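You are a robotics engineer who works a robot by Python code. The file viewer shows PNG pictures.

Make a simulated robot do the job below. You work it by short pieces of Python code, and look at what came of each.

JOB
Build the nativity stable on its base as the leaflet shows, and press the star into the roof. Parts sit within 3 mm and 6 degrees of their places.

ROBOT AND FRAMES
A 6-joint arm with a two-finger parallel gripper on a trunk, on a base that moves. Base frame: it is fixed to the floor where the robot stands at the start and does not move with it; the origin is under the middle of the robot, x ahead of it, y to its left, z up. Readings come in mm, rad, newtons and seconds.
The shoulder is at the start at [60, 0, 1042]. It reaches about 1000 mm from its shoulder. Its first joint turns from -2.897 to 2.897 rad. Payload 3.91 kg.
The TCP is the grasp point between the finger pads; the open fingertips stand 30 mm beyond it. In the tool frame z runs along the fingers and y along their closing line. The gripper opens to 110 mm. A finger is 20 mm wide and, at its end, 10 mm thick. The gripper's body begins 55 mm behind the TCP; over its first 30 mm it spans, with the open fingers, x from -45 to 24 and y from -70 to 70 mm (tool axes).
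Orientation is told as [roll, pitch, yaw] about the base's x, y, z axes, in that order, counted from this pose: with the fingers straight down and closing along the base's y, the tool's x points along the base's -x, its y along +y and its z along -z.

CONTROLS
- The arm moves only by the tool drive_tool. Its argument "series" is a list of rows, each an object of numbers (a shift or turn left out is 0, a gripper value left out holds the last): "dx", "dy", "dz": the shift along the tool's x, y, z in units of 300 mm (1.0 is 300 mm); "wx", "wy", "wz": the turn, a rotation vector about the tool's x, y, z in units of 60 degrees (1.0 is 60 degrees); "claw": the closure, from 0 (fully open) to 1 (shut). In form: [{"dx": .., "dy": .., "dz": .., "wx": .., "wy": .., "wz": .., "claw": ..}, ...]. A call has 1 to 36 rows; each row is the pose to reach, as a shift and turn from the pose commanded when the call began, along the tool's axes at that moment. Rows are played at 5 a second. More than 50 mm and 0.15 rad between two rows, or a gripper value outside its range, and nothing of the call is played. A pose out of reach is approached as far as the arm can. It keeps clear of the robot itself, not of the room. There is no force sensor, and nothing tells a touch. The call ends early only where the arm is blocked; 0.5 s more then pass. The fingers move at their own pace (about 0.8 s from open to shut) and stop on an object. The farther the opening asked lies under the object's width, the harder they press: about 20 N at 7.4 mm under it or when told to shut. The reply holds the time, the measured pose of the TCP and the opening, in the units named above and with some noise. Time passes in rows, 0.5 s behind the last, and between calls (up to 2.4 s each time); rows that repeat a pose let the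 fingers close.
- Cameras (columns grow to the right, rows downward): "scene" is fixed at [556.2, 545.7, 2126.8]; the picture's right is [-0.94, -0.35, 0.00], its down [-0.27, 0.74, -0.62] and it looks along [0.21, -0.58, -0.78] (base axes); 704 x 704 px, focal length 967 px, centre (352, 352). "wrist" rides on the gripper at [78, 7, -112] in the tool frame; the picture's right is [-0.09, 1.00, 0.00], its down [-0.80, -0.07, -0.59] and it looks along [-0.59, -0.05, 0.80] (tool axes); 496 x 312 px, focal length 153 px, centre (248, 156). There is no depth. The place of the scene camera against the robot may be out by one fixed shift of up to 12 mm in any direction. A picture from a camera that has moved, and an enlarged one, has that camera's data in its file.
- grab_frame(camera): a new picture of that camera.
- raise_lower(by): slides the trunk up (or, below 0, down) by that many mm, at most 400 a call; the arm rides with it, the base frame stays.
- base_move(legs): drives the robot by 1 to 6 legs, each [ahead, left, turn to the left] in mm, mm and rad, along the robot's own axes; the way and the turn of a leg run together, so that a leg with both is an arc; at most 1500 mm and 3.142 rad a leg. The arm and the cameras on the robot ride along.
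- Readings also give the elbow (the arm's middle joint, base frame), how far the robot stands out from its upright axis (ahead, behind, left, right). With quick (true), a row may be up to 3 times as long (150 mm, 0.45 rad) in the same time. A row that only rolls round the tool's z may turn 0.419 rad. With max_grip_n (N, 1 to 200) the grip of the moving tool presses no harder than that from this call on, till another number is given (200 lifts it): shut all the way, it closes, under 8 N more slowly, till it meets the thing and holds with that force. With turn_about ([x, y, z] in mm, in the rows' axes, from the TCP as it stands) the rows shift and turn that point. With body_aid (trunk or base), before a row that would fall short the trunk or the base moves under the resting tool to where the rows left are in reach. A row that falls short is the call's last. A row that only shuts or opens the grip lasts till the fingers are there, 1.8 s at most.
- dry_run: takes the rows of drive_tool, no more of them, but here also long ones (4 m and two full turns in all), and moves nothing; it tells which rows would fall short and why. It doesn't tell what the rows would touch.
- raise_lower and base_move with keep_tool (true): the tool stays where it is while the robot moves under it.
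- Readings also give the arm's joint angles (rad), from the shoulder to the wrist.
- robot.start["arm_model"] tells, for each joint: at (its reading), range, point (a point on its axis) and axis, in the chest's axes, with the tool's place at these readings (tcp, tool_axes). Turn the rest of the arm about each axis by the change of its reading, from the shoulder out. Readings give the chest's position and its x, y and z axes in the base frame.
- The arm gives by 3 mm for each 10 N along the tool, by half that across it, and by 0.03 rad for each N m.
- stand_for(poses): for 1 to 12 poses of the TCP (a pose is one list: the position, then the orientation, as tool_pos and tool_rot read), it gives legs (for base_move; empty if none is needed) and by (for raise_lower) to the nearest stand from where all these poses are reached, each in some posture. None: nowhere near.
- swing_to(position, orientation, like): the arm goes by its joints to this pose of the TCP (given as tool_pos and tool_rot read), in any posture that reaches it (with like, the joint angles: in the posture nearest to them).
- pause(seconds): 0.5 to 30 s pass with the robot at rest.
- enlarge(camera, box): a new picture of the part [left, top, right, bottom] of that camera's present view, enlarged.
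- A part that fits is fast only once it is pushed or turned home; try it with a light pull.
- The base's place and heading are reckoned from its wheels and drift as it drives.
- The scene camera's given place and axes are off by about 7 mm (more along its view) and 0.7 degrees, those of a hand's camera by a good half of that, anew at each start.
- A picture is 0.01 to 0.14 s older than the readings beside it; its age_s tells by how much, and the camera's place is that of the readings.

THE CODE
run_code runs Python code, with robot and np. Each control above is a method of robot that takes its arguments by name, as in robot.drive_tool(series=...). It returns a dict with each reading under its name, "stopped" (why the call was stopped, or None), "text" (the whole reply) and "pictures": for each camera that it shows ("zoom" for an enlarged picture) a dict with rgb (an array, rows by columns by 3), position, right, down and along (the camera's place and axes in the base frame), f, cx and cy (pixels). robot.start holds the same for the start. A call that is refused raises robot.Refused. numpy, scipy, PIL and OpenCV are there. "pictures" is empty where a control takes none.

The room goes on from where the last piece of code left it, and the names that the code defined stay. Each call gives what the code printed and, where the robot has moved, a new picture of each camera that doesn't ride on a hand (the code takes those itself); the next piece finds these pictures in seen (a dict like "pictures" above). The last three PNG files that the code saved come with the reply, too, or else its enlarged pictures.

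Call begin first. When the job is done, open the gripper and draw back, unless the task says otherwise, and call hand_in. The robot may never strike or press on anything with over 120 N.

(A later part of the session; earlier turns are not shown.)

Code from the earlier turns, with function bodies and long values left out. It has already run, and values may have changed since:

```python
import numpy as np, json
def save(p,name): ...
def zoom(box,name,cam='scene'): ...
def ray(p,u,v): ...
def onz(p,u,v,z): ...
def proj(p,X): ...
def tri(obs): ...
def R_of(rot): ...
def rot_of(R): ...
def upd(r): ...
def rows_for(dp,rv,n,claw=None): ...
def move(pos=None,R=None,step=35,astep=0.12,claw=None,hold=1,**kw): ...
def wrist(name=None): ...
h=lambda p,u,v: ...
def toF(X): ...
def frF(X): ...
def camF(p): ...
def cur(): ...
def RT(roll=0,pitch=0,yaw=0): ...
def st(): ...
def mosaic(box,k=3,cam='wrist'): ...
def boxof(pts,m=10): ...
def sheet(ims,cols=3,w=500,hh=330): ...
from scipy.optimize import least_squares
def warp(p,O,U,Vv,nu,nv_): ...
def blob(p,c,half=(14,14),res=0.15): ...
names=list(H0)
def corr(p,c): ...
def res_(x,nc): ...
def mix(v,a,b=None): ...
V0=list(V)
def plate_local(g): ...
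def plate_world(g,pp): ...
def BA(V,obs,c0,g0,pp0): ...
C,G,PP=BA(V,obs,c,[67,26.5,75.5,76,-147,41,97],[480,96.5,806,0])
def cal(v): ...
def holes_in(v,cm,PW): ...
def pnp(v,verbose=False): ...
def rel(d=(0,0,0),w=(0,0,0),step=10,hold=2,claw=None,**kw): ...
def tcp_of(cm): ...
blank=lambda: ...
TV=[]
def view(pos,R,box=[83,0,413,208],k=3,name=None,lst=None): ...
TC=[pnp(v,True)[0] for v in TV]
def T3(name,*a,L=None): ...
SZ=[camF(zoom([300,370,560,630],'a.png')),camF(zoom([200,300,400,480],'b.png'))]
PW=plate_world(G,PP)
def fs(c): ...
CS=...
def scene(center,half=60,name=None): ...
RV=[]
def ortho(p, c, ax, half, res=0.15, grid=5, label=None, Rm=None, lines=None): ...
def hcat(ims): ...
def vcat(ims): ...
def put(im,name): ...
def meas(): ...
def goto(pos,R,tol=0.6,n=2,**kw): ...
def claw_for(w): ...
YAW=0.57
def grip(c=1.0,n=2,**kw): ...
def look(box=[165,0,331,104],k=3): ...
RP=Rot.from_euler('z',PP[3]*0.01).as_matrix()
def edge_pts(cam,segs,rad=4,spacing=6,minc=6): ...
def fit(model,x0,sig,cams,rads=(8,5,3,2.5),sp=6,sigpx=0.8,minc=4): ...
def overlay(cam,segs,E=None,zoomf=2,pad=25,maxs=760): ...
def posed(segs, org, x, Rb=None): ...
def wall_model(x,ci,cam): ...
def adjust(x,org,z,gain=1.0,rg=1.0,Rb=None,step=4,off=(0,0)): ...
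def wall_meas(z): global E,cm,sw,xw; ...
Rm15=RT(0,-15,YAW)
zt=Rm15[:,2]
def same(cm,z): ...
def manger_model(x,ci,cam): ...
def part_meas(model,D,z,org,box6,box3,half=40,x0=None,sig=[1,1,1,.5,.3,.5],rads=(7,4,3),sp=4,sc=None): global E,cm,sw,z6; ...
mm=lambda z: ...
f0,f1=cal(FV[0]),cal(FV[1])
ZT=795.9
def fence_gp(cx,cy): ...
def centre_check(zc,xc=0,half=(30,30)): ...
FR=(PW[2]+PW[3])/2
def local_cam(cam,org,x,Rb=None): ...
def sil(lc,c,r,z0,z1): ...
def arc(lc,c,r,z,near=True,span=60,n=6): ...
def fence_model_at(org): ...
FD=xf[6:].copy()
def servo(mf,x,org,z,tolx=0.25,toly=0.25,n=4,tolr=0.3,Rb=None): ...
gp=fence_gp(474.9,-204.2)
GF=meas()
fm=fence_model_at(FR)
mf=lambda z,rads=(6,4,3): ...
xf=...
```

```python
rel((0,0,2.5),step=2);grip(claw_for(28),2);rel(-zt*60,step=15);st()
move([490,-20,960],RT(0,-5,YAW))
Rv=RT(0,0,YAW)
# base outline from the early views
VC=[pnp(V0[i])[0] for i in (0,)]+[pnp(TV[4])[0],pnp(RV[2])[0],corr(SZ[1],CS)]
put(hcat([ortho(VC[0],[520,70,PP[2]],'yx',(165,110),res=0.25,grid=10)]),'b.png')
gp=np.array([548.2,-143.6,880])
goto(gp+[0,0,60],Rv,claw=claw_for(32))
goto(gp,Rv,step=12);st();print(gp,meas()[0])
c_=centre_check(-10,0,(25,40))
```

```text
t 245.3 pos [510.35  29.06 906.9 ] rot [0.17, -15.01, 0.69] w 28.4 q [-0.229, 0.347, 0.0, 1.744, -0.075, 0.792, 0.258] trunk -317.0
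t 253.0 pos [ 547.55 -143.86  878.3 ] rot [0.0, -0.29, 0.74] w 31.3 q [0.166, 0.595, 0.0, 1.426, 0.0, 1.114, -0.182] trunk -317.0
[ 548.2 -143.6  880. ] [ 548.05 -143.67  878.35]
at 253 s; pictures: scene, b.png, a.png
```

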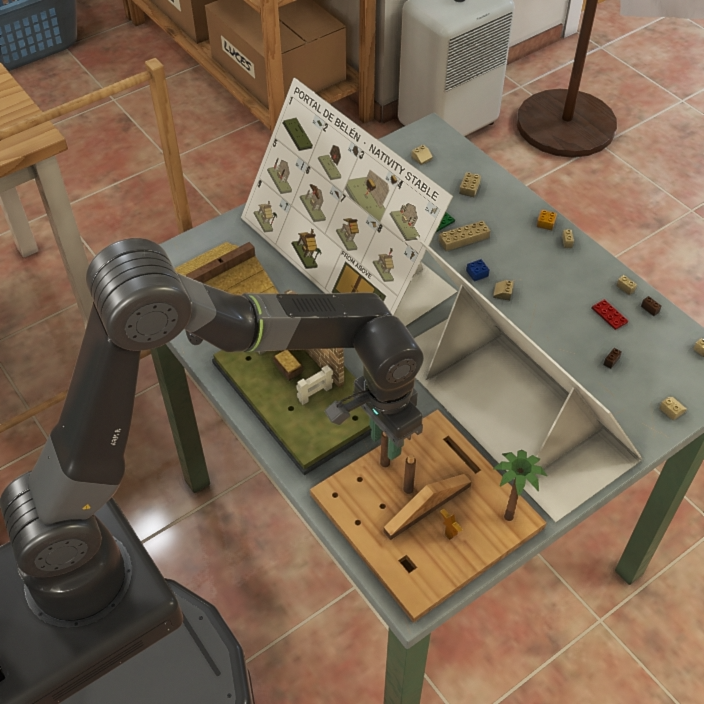

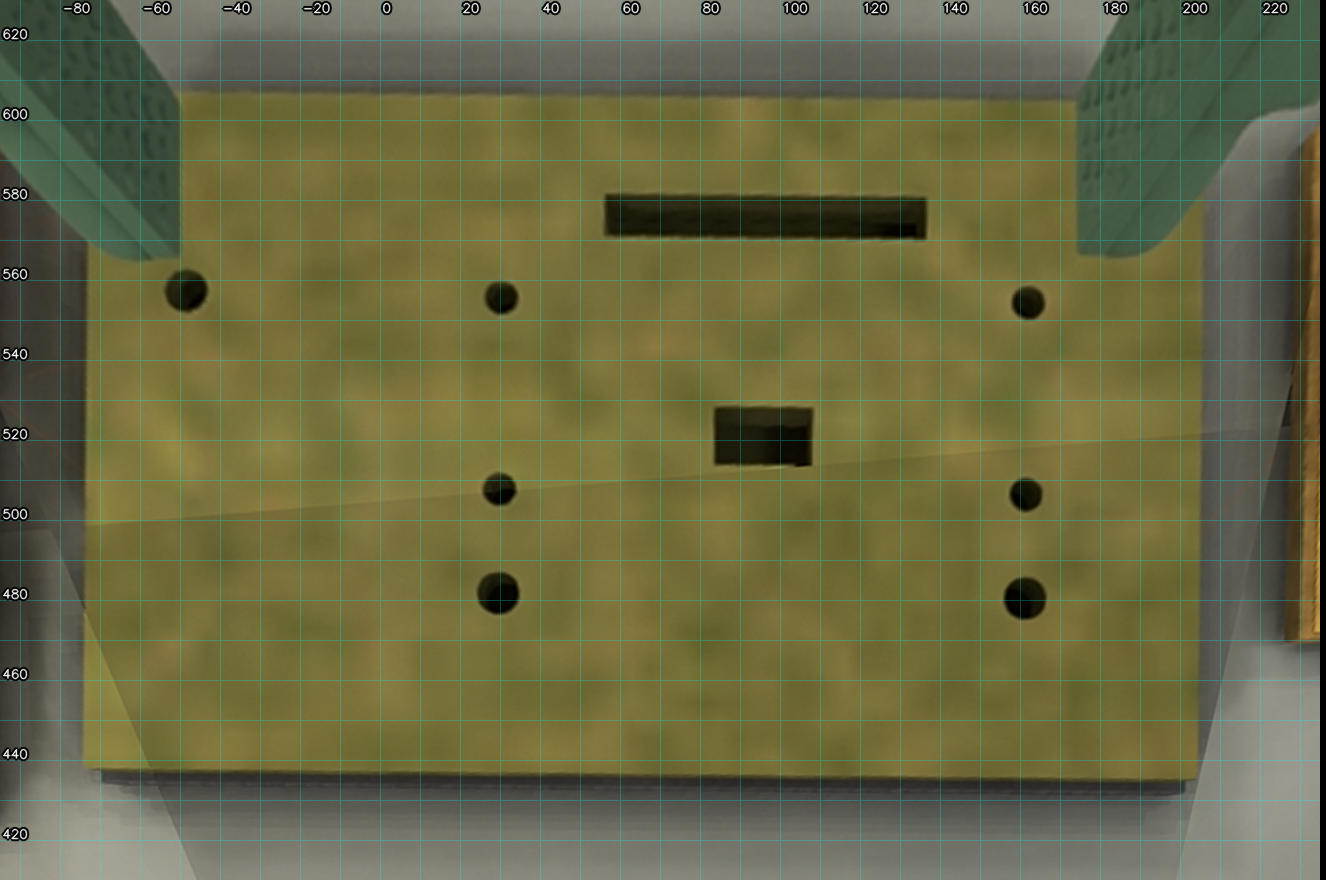

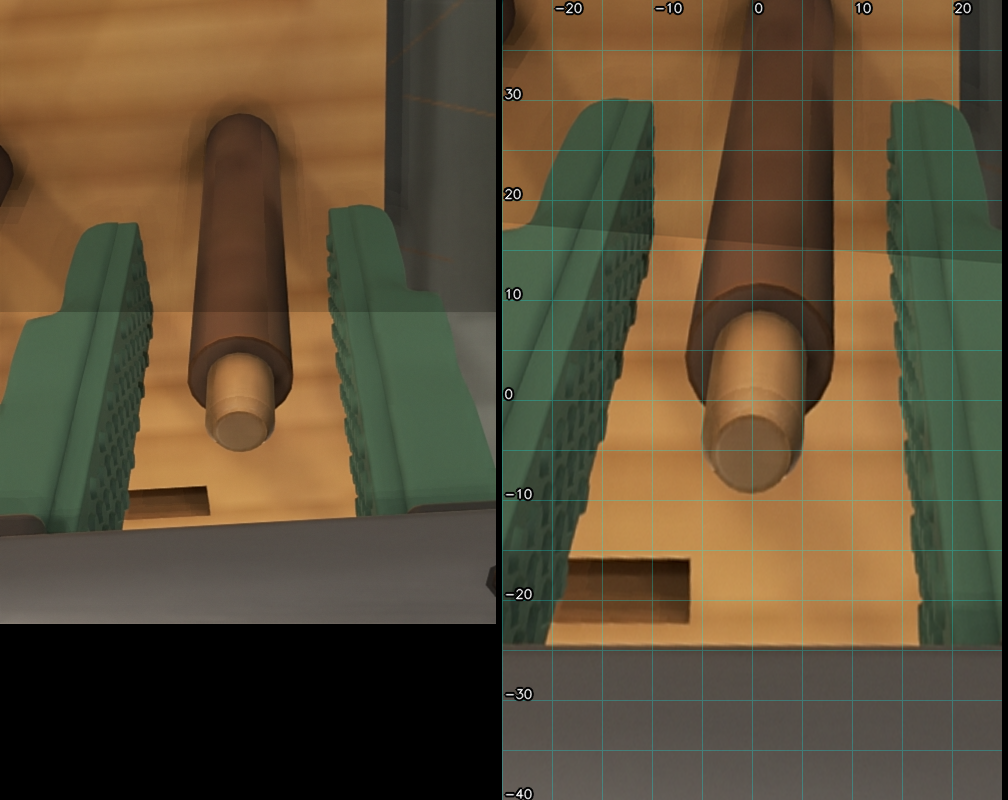

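```python
def post_model_at(org,top=(1,),low=(),body={}):
    def m(x,ci,cam):
        Rb_,hs,r,ht,rt,td=x[6:12];lc=local_cam(cam,org,x);c=(0,0)
        z0,z1=body.get(ci,(3,hs-3))
        s=sil(lc,c,Rb_,z0,z1)+arc(lc,c,Rb_,0,span=55)
        if ci in top: s+=arc(lc,c,Rb_,hs,span=55)+sil(lc,c,r,hs+3,ht-4)+arc(lc,c,rt,ht,near=False,span=60)
        if ci in low: s+=arc(lc,c,r-.9,-td,span=45,n=4)
        return posed(s,org,x)
    return m
o=np.array([548.2,-143.6,ZT]);pm=post_model_at(o,top=(0,1,2,3))
cams=[c_,f0,TC[1],TC[0]]
xp,E=fit(pm,[0,0,0,0,0,0,7.8,85,4.9,97,3.8,11],[2,2,1,.5,.5,.01,.5,3,.3,3,.5,1],cams,rads=(14,10,6,4,3),sp=4)
put(hcat([overlay(c,pm(xp,i,c),E[i],3) for i,c in enumerate(cams)]),'a.png')
def outline(x,ci,cam):
    a,b,c,d=x;k=8
    return posed([[(a,c+k,0),(a,d-k,0)],[(a+k,c,0),(b-k,c,0)],[(a+k,d,0),(b-k,d,0)],[(b,c+k,0),(b,d-k,0)]],PP[:3],np.zeros(6))
OL,E=fit(outline,[-44.5,125,-169.3,109.3],[2]*4,VC,rads=(4,3,2.5),sp=10)
```

```text
fit [-0.26  0.34  3.46 -0.   -0.01  0.    7.84 83.61  4.93 94.94  4.07 11.  ] 
 sd [0.05 0.04 0.15 0.04 0.05 0.01 0.01 0.18 0.04 0.35 0.24 1.  ] n [159, 92, 46, 37] med px 0.14
fit [ -44.83  124.51 -169.46  109.48] 
 sd [0.04 0.04 0.06 0.05] n [126, 88, 79, 153] med px 0.14
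at 253 s; pictures: a.png
```

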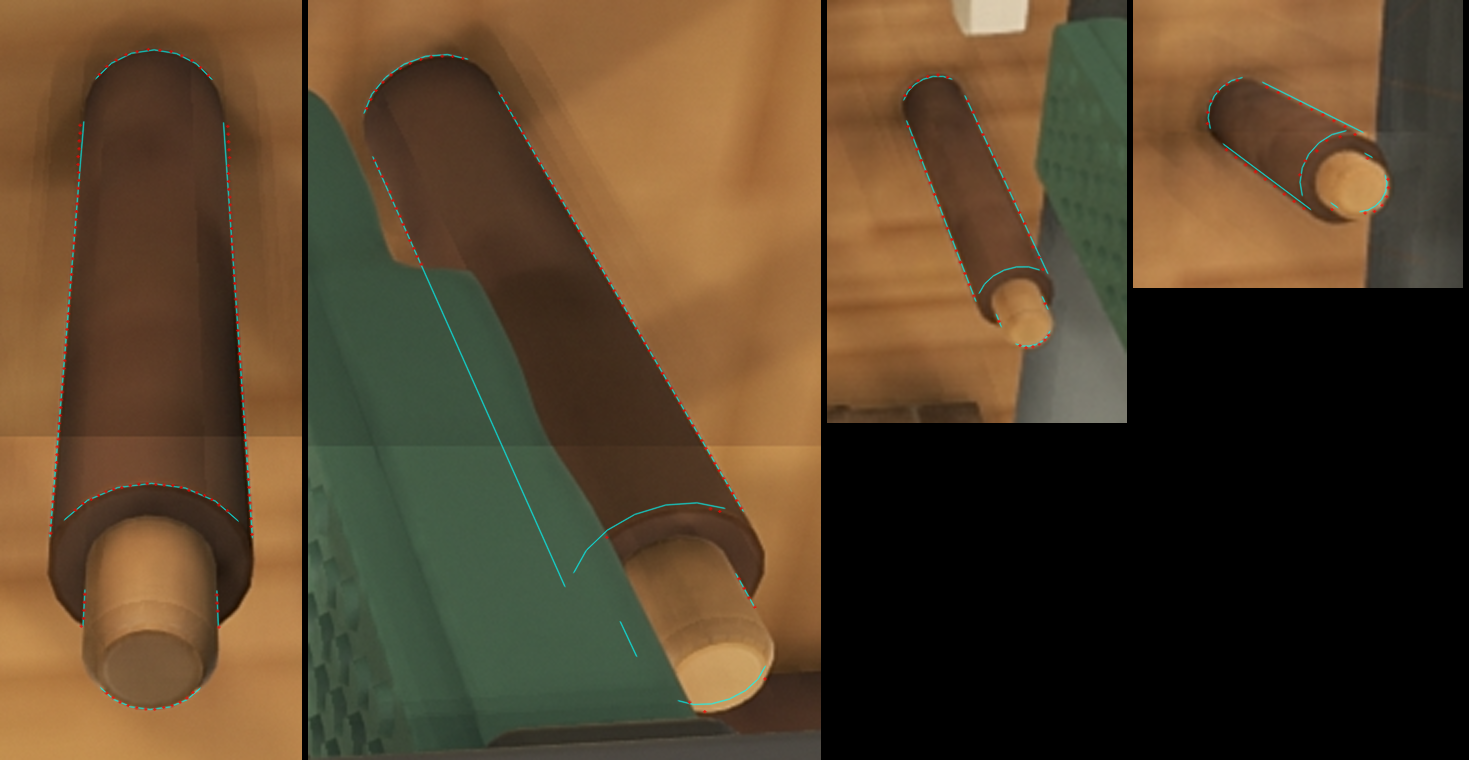

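```python
PD=xp[6:].copy()
def pnp(v,verbose=False):
    cm=cal(v);PWl=plate_world(G,PP);ob=holes_in(v,cm,PWl)
    J=[o[0] for o in ob];UV=np.array([o[1] for o in ob]).reshape(-1,2);sg=0.25*v['f']/460;d=np.zeros(6)
    segs=outline(OL,0,None);pri=np.array([.5,.5,.5,.15,.15,.15])
    for rad in (0,4,2.5):
        c0=corr(cm,d);Ed=[]
        if rad:
            img=np.asarray(v['rgb']).astype(float)
            for si,u in edge_pts(c0,segs,rad,12,5):
                # keep only edge points that have the base's green on the inner side
                X=onz(c0,*u,PP[2]);inn=RP@np.array([[1,0,0],[0,1,0],[0,-1,0],[-1,0,0]][si]);w=proj(c0,X+3*inn).astype(int)
                if 0<=w[0]<img.shape[1] and 0<=w[1]<img.shape[0]:
                    c=img[w[1],w[0]]
                    if c[2]<0.62*c[1] and 0.85<c[0]/max(c[1],1)<1.15: Ed.append((si,u))
        I=[e[0] for e in Ed];U=np.array([e[1] for e in Ed]).reshape(-1,2)
        def f(d):
            c=corr(cm,d);out=[((proj(c,PWl[J])-UV)/sg).ravel()] if J else []
            if I:
                s_=proj(c,segs);a=s_[I,0];dd=s_[I,1]-a;dd/=np.linalg.norm(dd,axis=1)[:,None]
                out.append((dd[:,0]*(U-a)[:,1]-dd[:,1]*(U-a)[:,0])/(3*sg))
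            return np.concatenate(out+[d/pri])
        s=least_squares(f,d,loss='soft_l1',f_scale=2);d=s.x
    if verbose: print('pnp',[names[j] for j in J],'edges',np.bincount(I,minlength=4) if I else 0,d,'res',np.round(np.sqrt(np.mean(s.fun[:-6]**2)),2) if len(s.fun)>6 else None)
    return corr(cm,d),ob
rel((0,0.3,0));grip(1.0,3);st();GP=meas();print(GP[0],np.degrees(rot_of(GP[1])))
rel((0,0,6),step=3);rel((0,0,24),step=6);st()
rel((0,0,40),step=30)
move([460,-100,980],Rv);move([PW[1][0]-10,PW[1][1],980],Rv)
goto([PW[1][0],PW[1][1],805.8+79+21],Rv,step=15);st()
cm,p,R=look([0,0,165.33*2,208]);z6=same(cm,mosaic([207,70,207+82.67,70+104],6));sw=scene(PW[1]+[0,0,45],40)
put(hcat([z6['rgb'],sw['rgb']]),'a.png');save(cm,'b.png')
```

```text
t 255.2 pos [ 548.57 -143.06  879.9 ] rot [0.0, -0.29, 0.74] w 15.1 q [0.164, 0.595, 0.0, 1.424, 0.002, 1.115, -0.18] trunk -317.0
[ 548.58 -142.94  879.26] [-0.01 -0.29  0.75]
t 257.4 pos [ 547.96 -144.67  910.3 ] rot [0.0, -0.29, 0.74] w 15.0 q [0.164, 0.559, 0.0, 1.388, 0.0, 1.19, -0.182] trunk -317.0
t 265.9 pos [480.12 161.79 905.  ] rot [-0.11, 0.06, 0.69] w 15.0 q [-0.508, 0.442, 0.0, 1.581, -0.002, 1.119, 0.49] trunk -317.0
pnp ['pR', 'palm'] edges [49 24 19  5] [-0.66  0.5   0.51 -0.07 -0.05 -0.08] res 0.39
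tcp [480.44 160.91 904.97] [-0.13 -0.01  0.75]
at 266 s; pictures: scene, a.png, b.png
```

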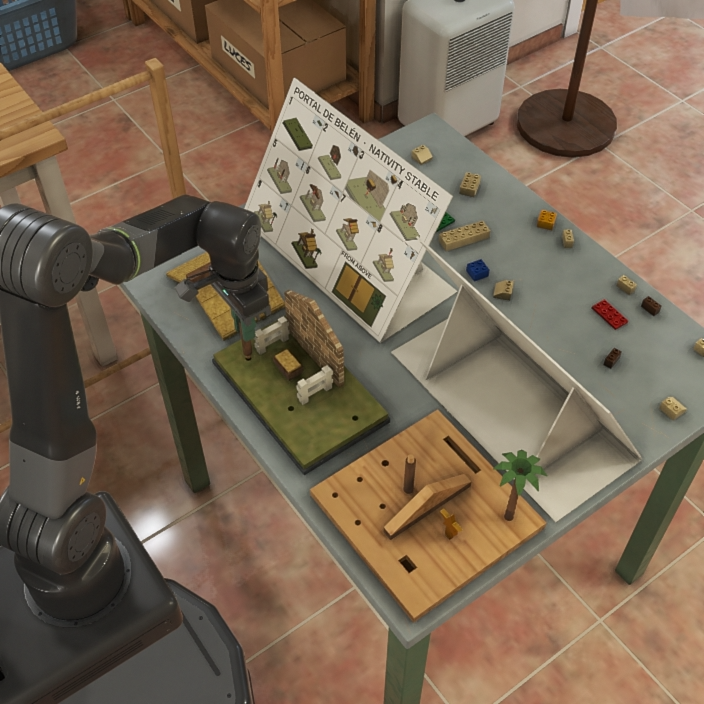

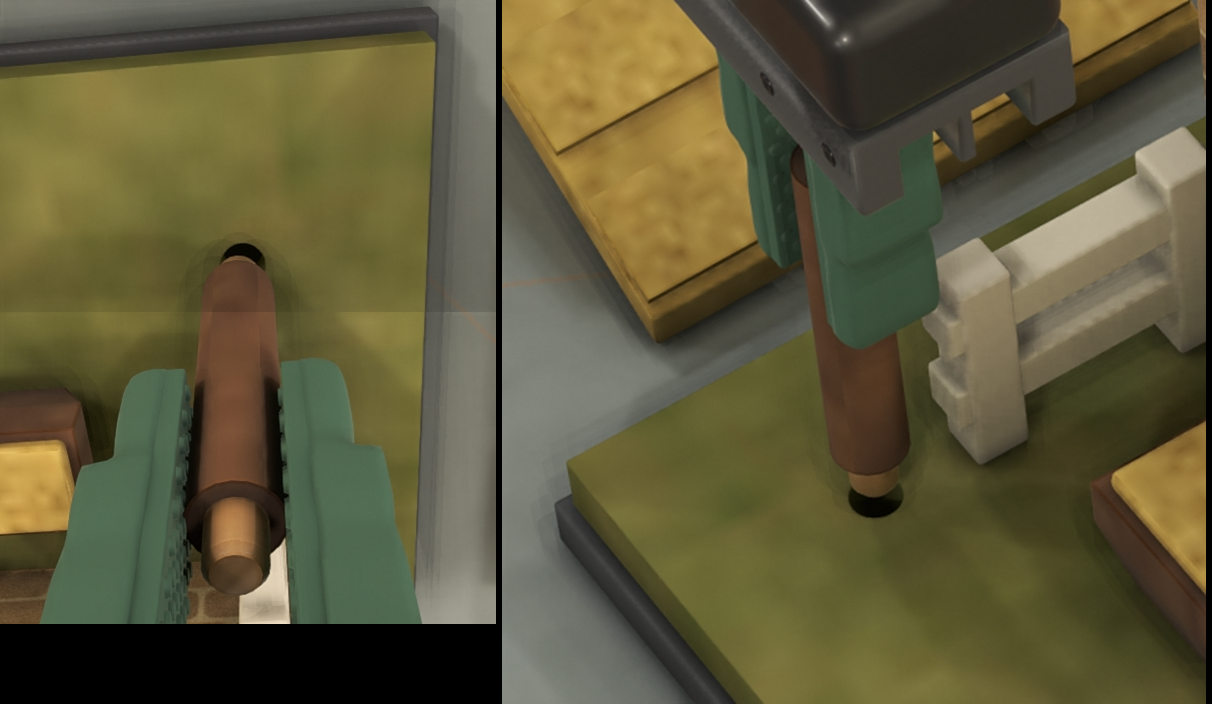

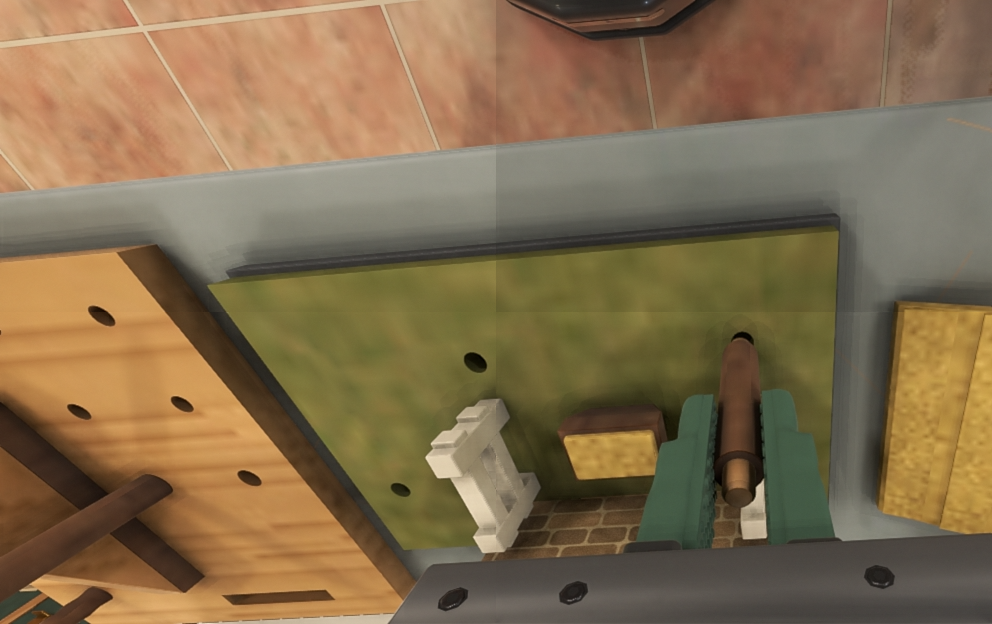

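```python
pm=post_model_at(PW[1],top=(1,),low=(0,1),body={0:(3,36),1:(3,42)})
xp,E=fit(pm,[0,0,19.5,0,0,0,*PD[:5],11.5],[2,2,2,.7,.7,.01,.1,.5,.1,.5,.1,1],[sw,z6],rads=(7,5,4,3),sp=3)
put(hcat([overlay(c,pm(xp,i,c),E[i],3,pad=40) for i,c in enumerate([sw,z6])]),'a.png')
```

```text
fit [-0.31 -0.92 17.78 -0.2   0.59  0.    7.91 83.68  5.09 95.26  4.08 11.49] 
 sd [0.04 0.03 0.07 0.04 0.1  0.01 0.02 0.21 0.06 0.22 0.09 0.15] n [99, 125] med px 0.26
at 266 s; pictures: a.png
```

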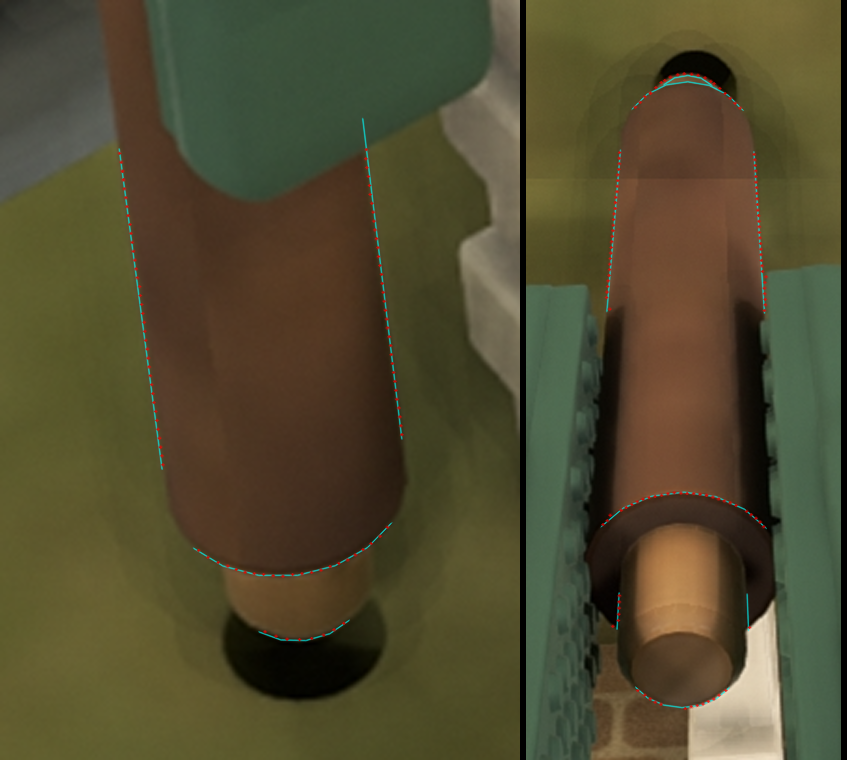

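```python
def post_model_at(org):
    def m(x,ci,cam):
        Rb_,hs,r,ht,rt,td=x[6:12];lc=local_cam(cam,org,x);c=(0,0)
        if ci==0: s=sil(lc,c,Rb_,3,33)+arc(lc,c,Rb_,0,span=55)+(arc(lc,c,r-.9,-td,span=45,n=4) if x[2]>11 else [])
        else: s=sil(lc,c,Rb_,3,40)+arc(lc,c,Rb_,hs,span=55)+sil(lc,c,r,hs+3,ht-4)+arc(lc,c,rt,ht,near=False,span=60)
        return posed(s,org,x)
    return m
def post_meas(org,box3):
    def mp(z,rads=(6,4,3)):
        global pm
        m0=post_model_at(org)
        def m(x,ci,cam):
            # fixed segment list for the whole fit
            Rb_,hs,r,ht,rt,td=x[6:12];lc=local_cam(cam,org,x);c=(0,0)
            if ci==0: s=sil(lc,c,Rb_,3,33)+arc(lc,c,Rb_,0,span=55)+(arc(lc,c,r-.9,-td,span=45,n=4) if z>12 else [])
            else: s=sil(lc,c,Rb_,3,40)+arc(lc,c,Rb_,hs,span=55)+sil(lc,c,r,hs+3,ht-4)+arc(lc,c,rt,ht,near=False,span=60)
            return posed(s,org,x)
        return part_meas(m,PD,z,org,[207,70,207+82.67,70+104],box3,sig=[1,1,1,.5,.5,.001],sp=3,rads=rads,sc=org+[0,0,45])
    return mp
PD=xp[6:].copy()
mp=post_meas(PW[1],[0,70,330.6,174])
xp=mp(17.8)
xp=servo(mp,xp,PW[1],13.3,tolr=0.35)
```

```text
pnp ['pR', 'palm'] edges [49 22 19  0] [-0.64  0.52  0.52 -0.06 -0.05 -0.08] res 0.38
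tcp [480.45 160.92 904.96] [-0.13 -0.01  0.74]
fit [-0.29 -0.94 17.84 -0.22  0.55  0.    7.91 83.68  5.09 95.26  4.07 11.49] 
 sd [0.03 0.03 0.06 0.04 0.04 0.   0.01 0.01 0.01 0.01 0.01 0.01] n [96, 103] med px 0.26
pnp ['pR', 'palm'] edges [50 22 19  0] [ 0.61  0.83 -0.14 -0.11 -0.03 -0.04] res 0.37
tcp [479.43 161.98 900.58] [ 0.03 -0.67  0.74]
fit [-0.35  0.36 13.4  -0.05 -0.09  0.    7.92 83.68  5.09 95.26  4.08 11.49] 
 sd [0.03 0.03 0.06 0.04 0.04 0.   0.01 0.01 0.01 0.01 0.01 0.01] n [94, 103] med px 0.23
pnp ['pR', 'palm'] edges [51 22 19  0] [ 0.54  0.84  0.68 -0.1   0.04 -0.04] res 0.4
tcp [480.9  161.76 900.1 ] [ 0.04 -0.69  0.74]
fit [ 1.15  0.16 12.9  -0.03 -0.11  0.    7.92 83.68  5.09 95.26  4.08 11.49] 
 sd [0.03 0.03 0.06 0.04 0.04 0.   0.01 0.01 0.01 0.01 0.01 0.01] n [93, 105] med px 0.24
pnp ['pR', 'palm'] edges [50 22 19  0] [-0.28 -0.15  0.4   0.08  0.   -0.  ] res 0.4
tcp [480.2  162.01 900.63] [-0.03 -0.65  0.74]
fit [ 0.24  0.34 13.49 -0.08 -0.01 -0.    7.91 83.68  5.08 95.26  4.07 11.49] 
 sd [0.03 0.03 0.06 0.04 0.04 0.   0.01 0.01 0.01 0.01 0.01 0.01] n [94, 103] med px 0.25
pnp ['pR', 'palm'] edges [50 22 19  0] [-0.26 -0.15  0.45  0.07 -0.01  0.  ] res 0.39
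tcp [480.27 161.98 900.69] [-0.03 -0.66  0.73]
fit [ 0.46  0.3  13.59 -0.1  -0.12 -0.    7.92 83.68  5.09 95.26  4.07 11.49] 
 sd [0.03 0.03 0.06 0.04 0.04 0.   0.01 0.01 0.01 0.01 0.01 0.01] n [94, 101] med px 0.25
pnp ['pR', 'palm'] edges [50 22 19  0] [ 0.29  0.5   0.13 -0.04 -0.03  0.01] res 0.35
tcp [478.95 161.11 900.71] [ 0.01 -0.68  0.75]
fit [-0.87 -0.5  13.64 -0.05 -0.12  0.    7.92 83.68  5.09 95.26  4.08 11.49] 
 sd [0.03 0.03 0.06 0.04 0.04 0.   0.01 0.01 0.01 0.01 0.01 0.01] n [94, 107] med px 0.23
at 270 s; pictures: scene, a.png
```

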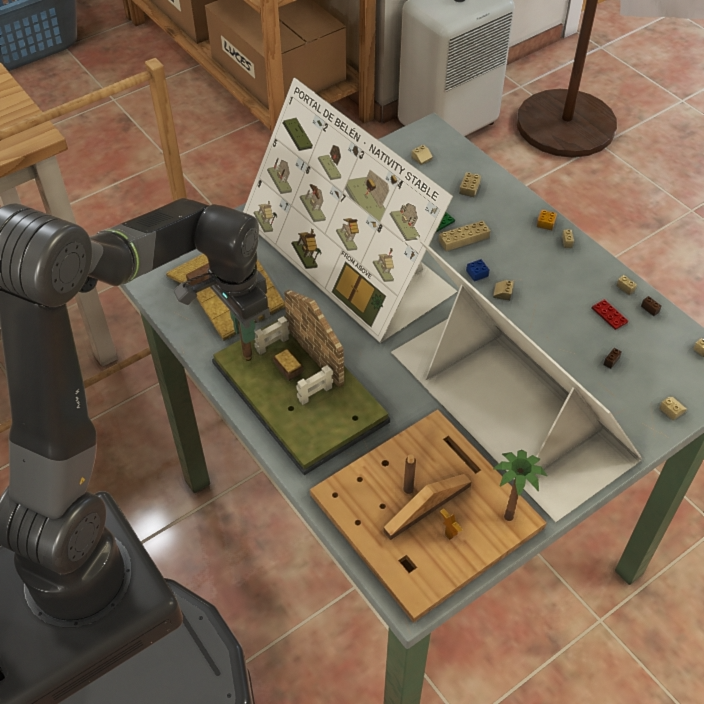

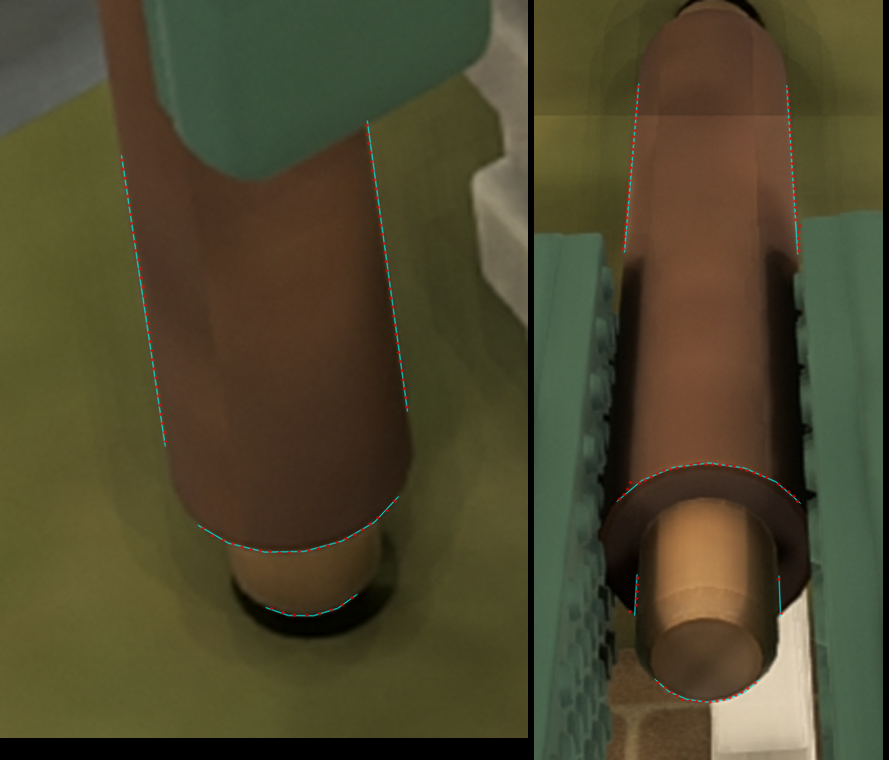

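```python
rel((0.55,0.3,-1));xp=mp(12.6)
rel((0,0,-5),step=1.5);z_=xp[2]-5;xp=mp(z_)
if xp[2]<z_+1.3:
    rel((0,0,-xp[2]-2.5),step=2);xp=mp(0.3)
```

```text
pnp ['pR', 'palm'] edges [51 22 19  0] [-0.5   0.1   1.19  0.01 -0.07  0.03] res 0.38
tcp [479.62 161.69 899.97] [-0.02 -0.67  0.73]
fit [-0.15  0.04 12.78 -0.06 -0.09 -0.    7.92 83.68  5.09 95.26  4.08 11.49] 
 sd [0.03 0.03 0.06 0.03 0.04 0.   0.01 0.01 0.01 0.01 0.01 0.01] n [94, 107] med px 0.25
pnp ['pR', 'palm'] edges [52 21 19  0] [-0.38  0.11  0.43 -0.01 -0.09  0.01] res 0.29
tcp [480.07 161.24 894.27] [ 0.06 -0.6   0.74]
fit [ 0.15 -0.31  7.03  0.01  0.03  0.    7.92 83.68  5.09 95.26  4.08 11.49] 
 sd [0.03 0.03 0.08 0.04 0.05 0.   0.01 0.01 0.01 0.01 0.01 0.01] n [79, 106] med px 0.25
pnp ['pR', 'palm'] edges [53 22 19  0] [-0.45 -0.14  0.51  0.06 -0.01 -0.04] res 0.25
tcp [479.07 161.45 887.59] [-0.02 -0.9   0.72]
fit [-0.43 -0.19  0.29 -0.06 -0.23 -0.    7.92 83.68  5.09 95.27  4.08 11.49] 
 sd [0.03 0.03 0.07 0.04 0.04 0.   0.01 0.01 0.01 0.01 0.01 0.01] n [84, 107] med px 0.24
at 273 s; pictures: scene, a.png
```

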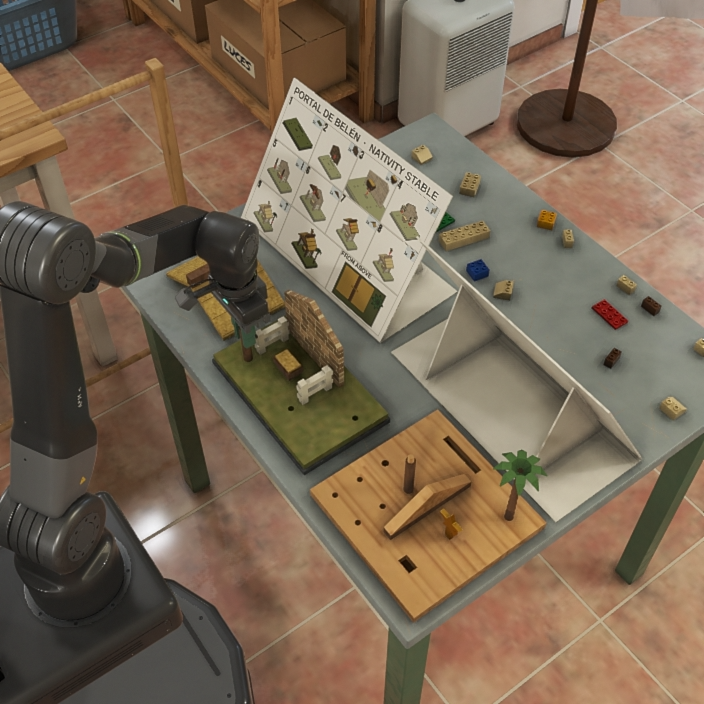

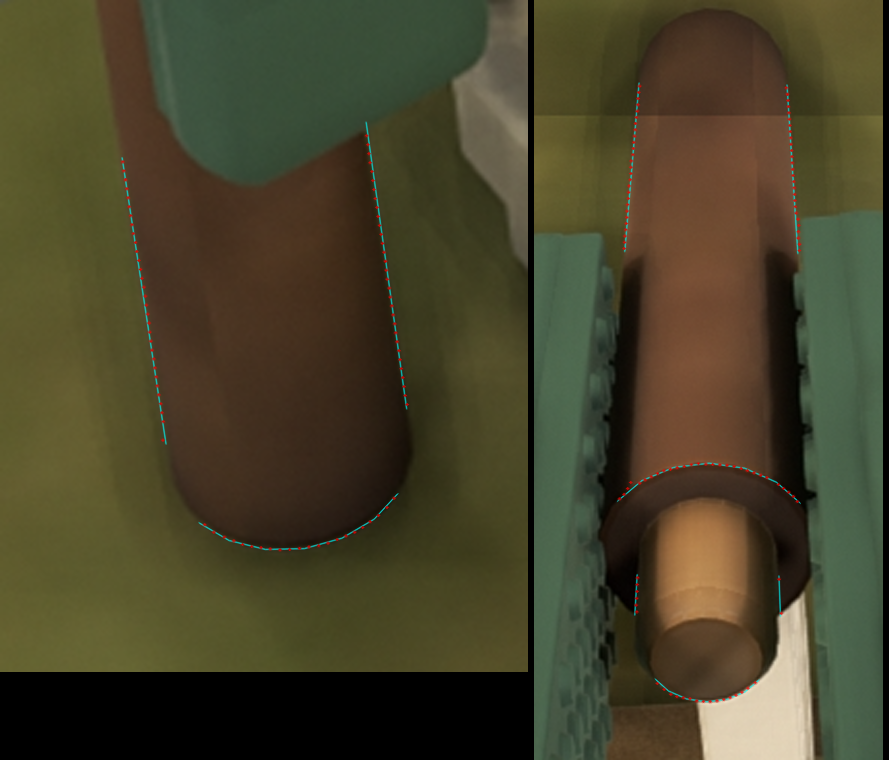

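```python
rel((0.2,0,2.0),step=2);grip(claw_for(32),2);rel((0,0,75),step=15);st()
move([470,-100,975],Rv)
gp=np.array([548.5,-203.4,879])
goto(gp+[0,0,65],Rv)
goto(gp,Rv,step=12);st();print(gp,meas()[0])
c_=centre_check(-4,0,(25,40))
```

```text
t 276.8 pos [478.56 160.52 961.5 ] rot [0.11, -0.86, 0.23] w 32.1 q [-0.51, 0.367, 0.0, 1.508, -0.005, 1.255, 0.504] trunk -317.0
t 285.6 pos [ 548.78 -203.38  879.9 ] rot [0.11, 0.11, 0.69] w 32.1 q [0.278, 0.641, 0.0, 1.351, 0.0, 1.152, -0.295] trunk -317.0
[ 548.5 -203.4  879. ] [ 548.95 -203.72  878.95]
at 286 s; pictures: scene, a.png
```

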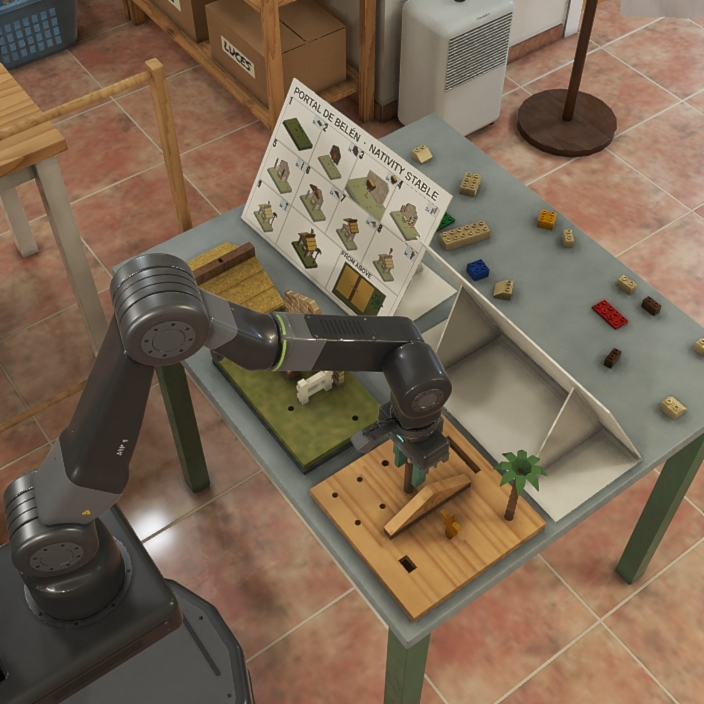

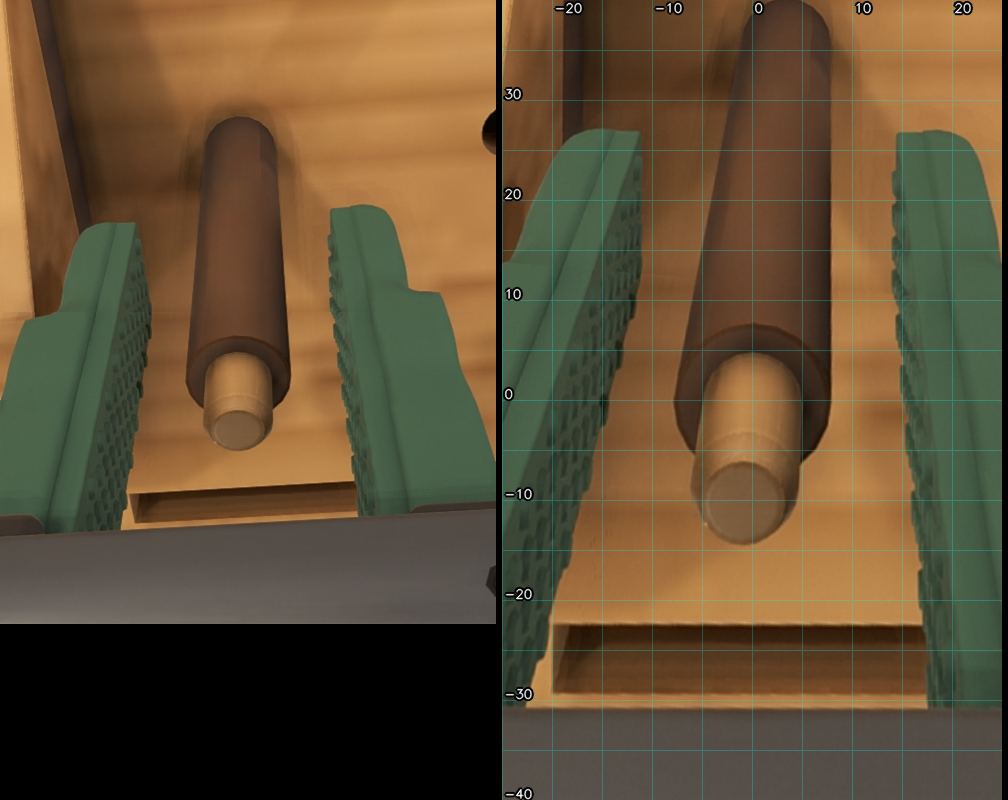

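```python
rel((0,0.3,0));grip(1.0,3);st();GP=meas();print(GP[0],np.degrees(rot_of(GP[1])))
rel((0,0,6),step=3);rel((0,0,24),step=6);st()
rel((0,0,50),step=30)
move([470,-100,975],Rv);move([PW[0][0]-5,PW[0][1],975],Rv)
goto([PW[0][0],PW[0][1],906],Rv,step=15);st()
mp=post_meas(PW[0],[120,70,450.6,174])
xp=mp(19,(9,6,4,3))
```

```text
t 287.6 pos [ 548.22 -202.55  878.4 ] rot [0.11, 0.23, 0.69] w 15.3 q [0.276, 0.639, 0.0, 1.353, 0.0, 1.154, -0.293] trunk -317.0
[ 548.25 -203.03  878.8 ] [0.1  0.27 0.79]
t 290.6 pos [ 548.2  -202.69  909.  ] rot [0.11, 0.23, 0.69] w 15.2 q [0.276, 0.604, 0.0, 1.316, 0.0, 1.225, -0.293] trunk -317.0
t 298.1 pos [480.97  28.94 904.  ] rot [0.29, -0.17, 0.74] w 15.2 q [-0.216, 0.387, 0.0, 1.658, 0.003, 1.091, 0.199] trunk -317.0
pnp ['palm'] edges [43 21 12  0] [-0.19  0.09  0.33 -0.02 -0.03 -0.02] res 0.17
tcp [481.67  29.98 905.28] [ 0.25 -0.19  0.71]
fit [ 1.85  0.54 18.49  0.36 -0.    0.    7.93 83.68  5.09 95.27  4.08 11.49] 
 sd [0.03 0.03 0.07 0.03 0.04 0.   0.02 0.01 0.01 0.01 0.01 0.01] n [74, 107] med px 0.25
at 298 s; pictures: scene, a.png
```

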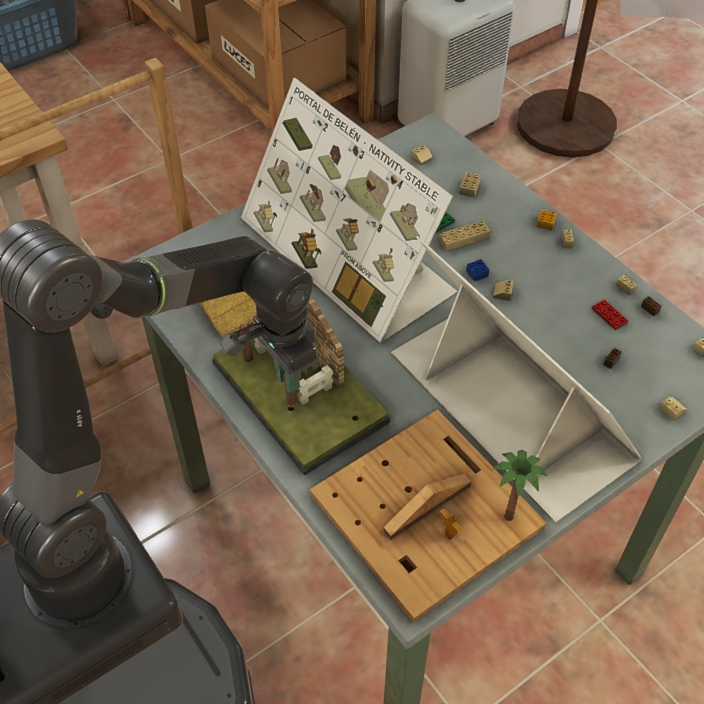

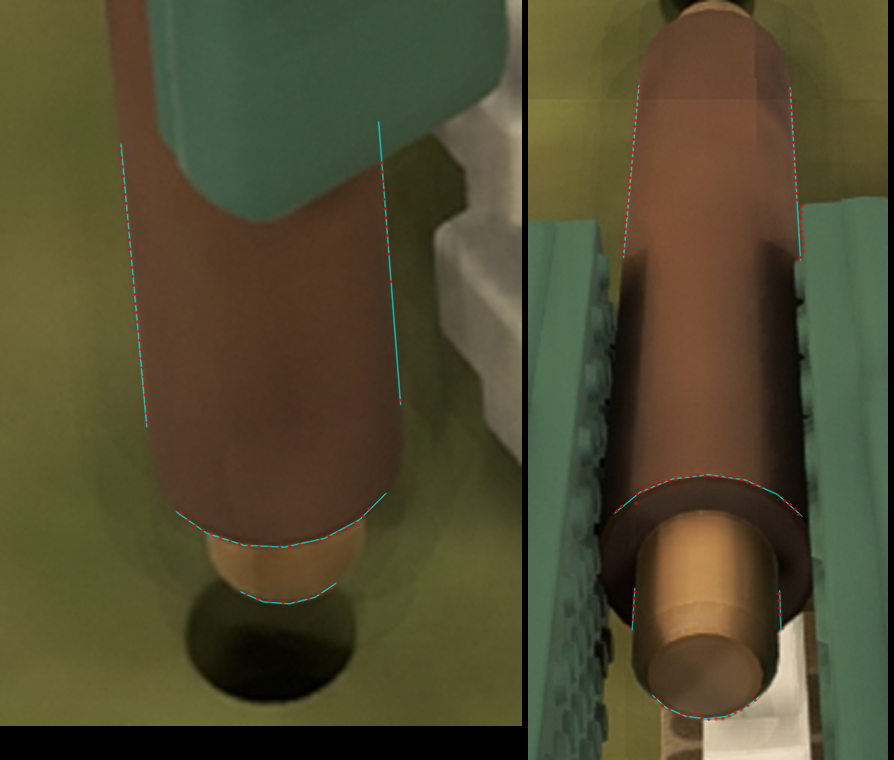

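```python
def servo(mf,x,org,z,tol=0.4,n=4,tolr=0.35,Rb=None,rg=0.7):
    adjust(x,org,z,Rb=Rb,gain=0.9,rg=rg);x=mf(z)
    for i in range(n):
        if np.hypot(x[0],x[1])<tol and abs(x[5])<tolr: break
        adjust(x,org,z,gain=.5,rg=0.5 if np.abs(x[3:6]).max()>tolr else 0,Rb=Rb);x=mf(z)
    return x
xp=servo(mp,xp,PW[0],13.2)
if np.hypot(xp[0],xp[1])<.7:
    rel((0,0,-5),step=1.5);z_=xp[2]-5;xp=mp(z_)
    if xp[2]<z_+1.3:
        rel((0,0,-xp[2]-2.5),step=2);xp=mp(0.3)
```

```text
pnp ['palm'] edges [50 20 12  0] [-0.2   0.25  0.08 -0.02 -0.04  0.05] res 0.18
tcp [480.17  29.71 899.6 ] [ 0.27 -0.21  0.75]
fit [ 0.33  0.31 12.94  0.38 -0.04 -0.    7.95 83.68  5.09 95.26  4.08 11.49] 
 sd [0.04 0.03 0.07 0.03 0.04 0.   0.02 0.01 0.01 0.01 0.01 0.01] n [63, 108] med px 0.18
pnp ['palm'] edges [49 20 12  0] [-0.16 -0.   -0.4   0.05  0.01 -0.03] res 0.17
tcp [480.96  30.13 900.03] [-0.16  0.13  0.74]
fit [ 0.68  0.11 13.36 -0.06  0.29 -0.    7.96 83.68  5.09 95.26  4.08 11.49] 
 sd [0.05 0.03 0.07 0.03 0.04 0.   0.02 0.01 0.01 0.01 0.01 0.01] n [59, 106] med px 0.18
pnp ['palm'] edges [49 20 12  0] [-0.15 -0.09 -0.75  0.06  0.04 -0.04] res 0.16
tcp [481.1   29.46 899.55] [-0.16  0.14  0.72]
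fit [ 0.78 -0.6  12.82 -0.08  0.33  0.    7.95 83.68  5.09 95.26  4.08 11.49] 
 sd [0.03 0.03 0.07 0.03 0.04 0.   0.02 0.01 0.01 0.01 0.01 0.01] n [75, 106] med px 0.21
pnp ['palm'] edges [50 20 12  0] [ 0.03  0.19 -0.14 -0.    0.08 -0.03] res 0.17
tcp [480.23  30.2  900.7 ] [-0.18  0.13  0.74]
fit [ 0.09  0.12 13.81 -0.1   0.3  -0.    7.97 83.68  5.09 95.27  4.08 11.49] 
 sd [0.04 0.03 0.07 0.03 0.04 0.   0.02 0.01 0.01 0.01 0.01 0.01] n [64, 107] med px 0.22
pnp ['palm'] edges [54 20 11  0] [-0.16  0.2   0.14 -0.01 -0.04  0.05] res 0.18
tcp [479.42  30.26 895.79] [-0.13 -0.17  0.75]
fit [-0.46  0.28  9.16 -0.05 -0.02  0.    7.96 83.68  5.09 95.26  4.07 11.49] 
 sd [0.05 0.03 0.07 0.03 0.05 0.   0.02 0.01 0.01 0.01 0.01 0.01] n [53, 105] med px 0.2
pnp ['palm'] edges [57 20 12  0] [-0.   -0.29 -0.27  0.07  0.01 -0.04] res 0.13
tcp [479.9   30.49 886.98] [-0.27  0.06  0.76]
fit [-0.42  0.26  0.36 -0.23  0.28  0.    7.94 83.68  5.09 95.26  4.08 11.49] 
 sd [0.05 0.03 0.07 0.04 0.04 0.   0.02 0.01 0.01 0.01 0.01 0.01] n [55, 104] med px 0.19
at 304 s; pictures: scene, a.png
```

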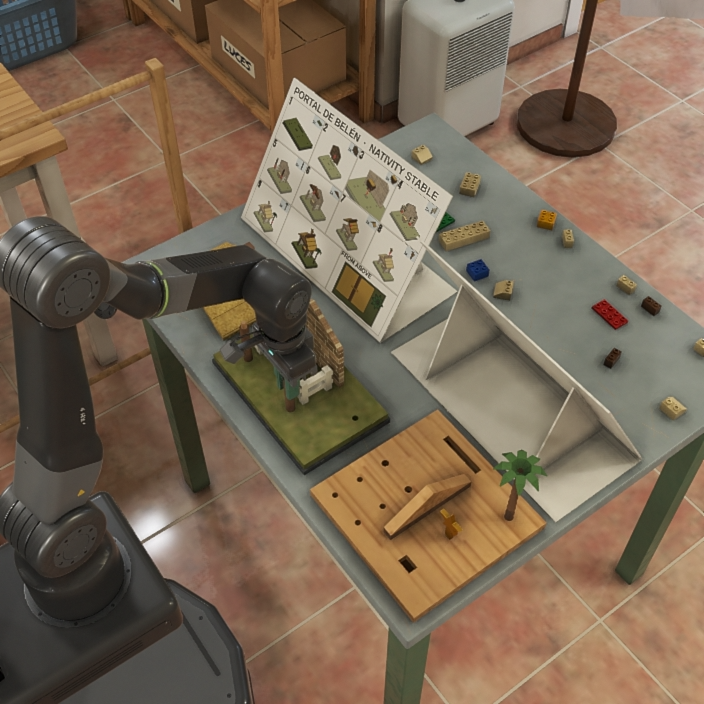

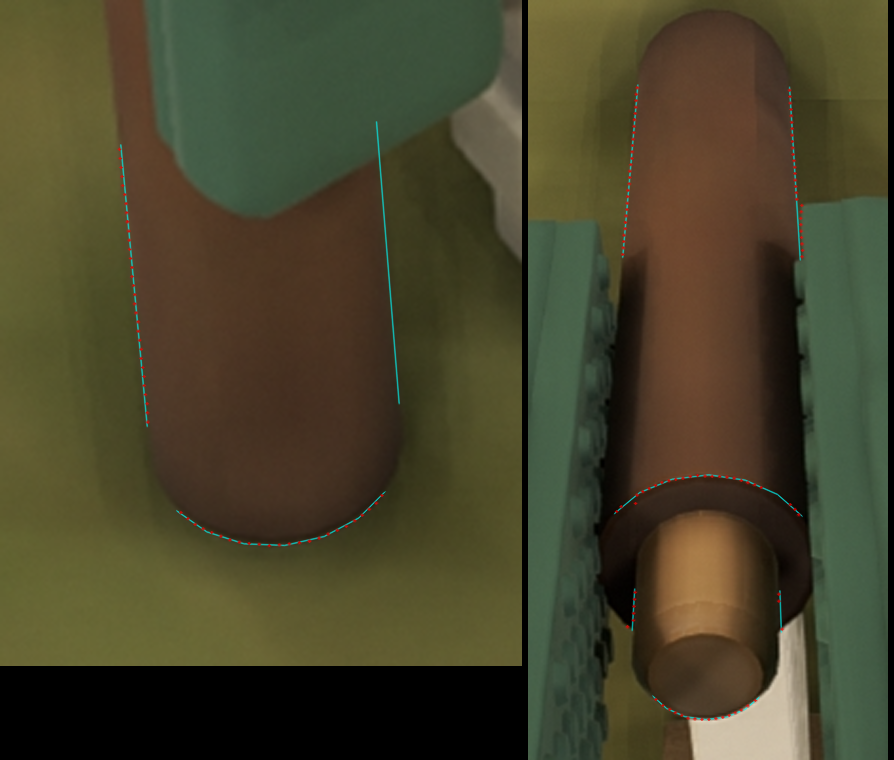

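```python
rel((0.2,0,2.0),step=2);grip(claw_for(34),2);rel((0,0,75),step=15);st()
move([470,95,975],RT(0,-5,0),claw=0.3,hold=3)
v=mosaic([83,52,83+330.6,52+156],6);vp=pnp(v,True)[0];save(vp,'b.png')
move([500,-200,990],Rv)
sp_=scene([481,95,860],58)
def stand_model_at(org):
    def m(x,ci,cam):
        Rb_,hs,r,ht,rt,td=x[6:12];lc=local_cam(cam,org,x);c=(0,0)
        s=sil(lc,c,Rb_,3,hs-3)+arc(lc,c,Rb_,0,span=55)+arc(lc,c,Rb_,hs,span=55)+sil(lc,c,r,hs+4,ht-3)+arc(lc,c,rt,ht,near=False,span=60)
        return posed(s,org,x)
    return m
ims=[];TOP=[]
for j in (0,1):
    m=stand_model_at(PW[j]);x,E=fit(m,[0,0,0.3,0,0,0,*PD],[.5,.5,.3,1,1,.001]+[.05]*6,[sp_,vp],rads=(6,4,3),sp=3)
    TOP.append(posed([[0,0,PD[3]]],PW[j],x)[0]);ims+=[overlay(c,m(x,i,c),E[i],2,maxs=500) for i,c in enumerate([sp_,vp])]
print(TOP,np.linalg.norm(TOP[0]-TOP[1]),[RP.T@(TOP[j]-PW[j]) for j in (0,1)])
put(hcat(ims),'a.png')
GV=[]
view([552,-248,930],Rv,box=[165,20,165+165.3,20+156],k=6,lst=GV,name='c.png');
```

```text
t 307.5 pos [479.62  29.   959.4 ] rot [-0.29, 0.29, 0.8] w 33.8 q [-0.22, 0.319, 0.0, 1.573, -0.003, 1.253, 0.206] trunk -317.0
pnp ['palm'] edges [81 38 36  0] [ 0.    0.64  0.26 -0.12 -0.03  0.01] res 0.1
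fit [-0.2   0.2   0.24  0.03  0.01  0.    7.93 84.51  5.06 95.27  4.6  11.49] 
 sd [0.04 0.04 0.1  0.04 0.05 0.   0.01 0.14 0.04 0.05 0.1  0.05] n [137, 139] med px 0.14
fit [-0.37 -0.38  0.32 -0.13  0.38  0.    7.87 83.67  5.07 95.27  4.09 11.49] 
 sd [0.06 0.07 0.14 0.05 0.06 0.   0.02 0.05 0.05 0.05 0.05 0.05] n [46, 130] med px 0.17
[array([481.49,  29.77, 901.31]), array([480.63, 161.14, 901.38])] 131.36976427523635 [array([-0.18,  0.14, 95.51]), array([ 0.26, -0.15, 95.58])]
t 313.0 pos [ 551.34 -249.39  931.  ] rot [-0.0, 0.06, 0.69] w 77.2 q [0.356, 0.628, 0.0, 1.21, 0.0, 1.302, -0.372] trunk -317.0
at 313 s; pictures: scene, b.png, a.png, c.png
```

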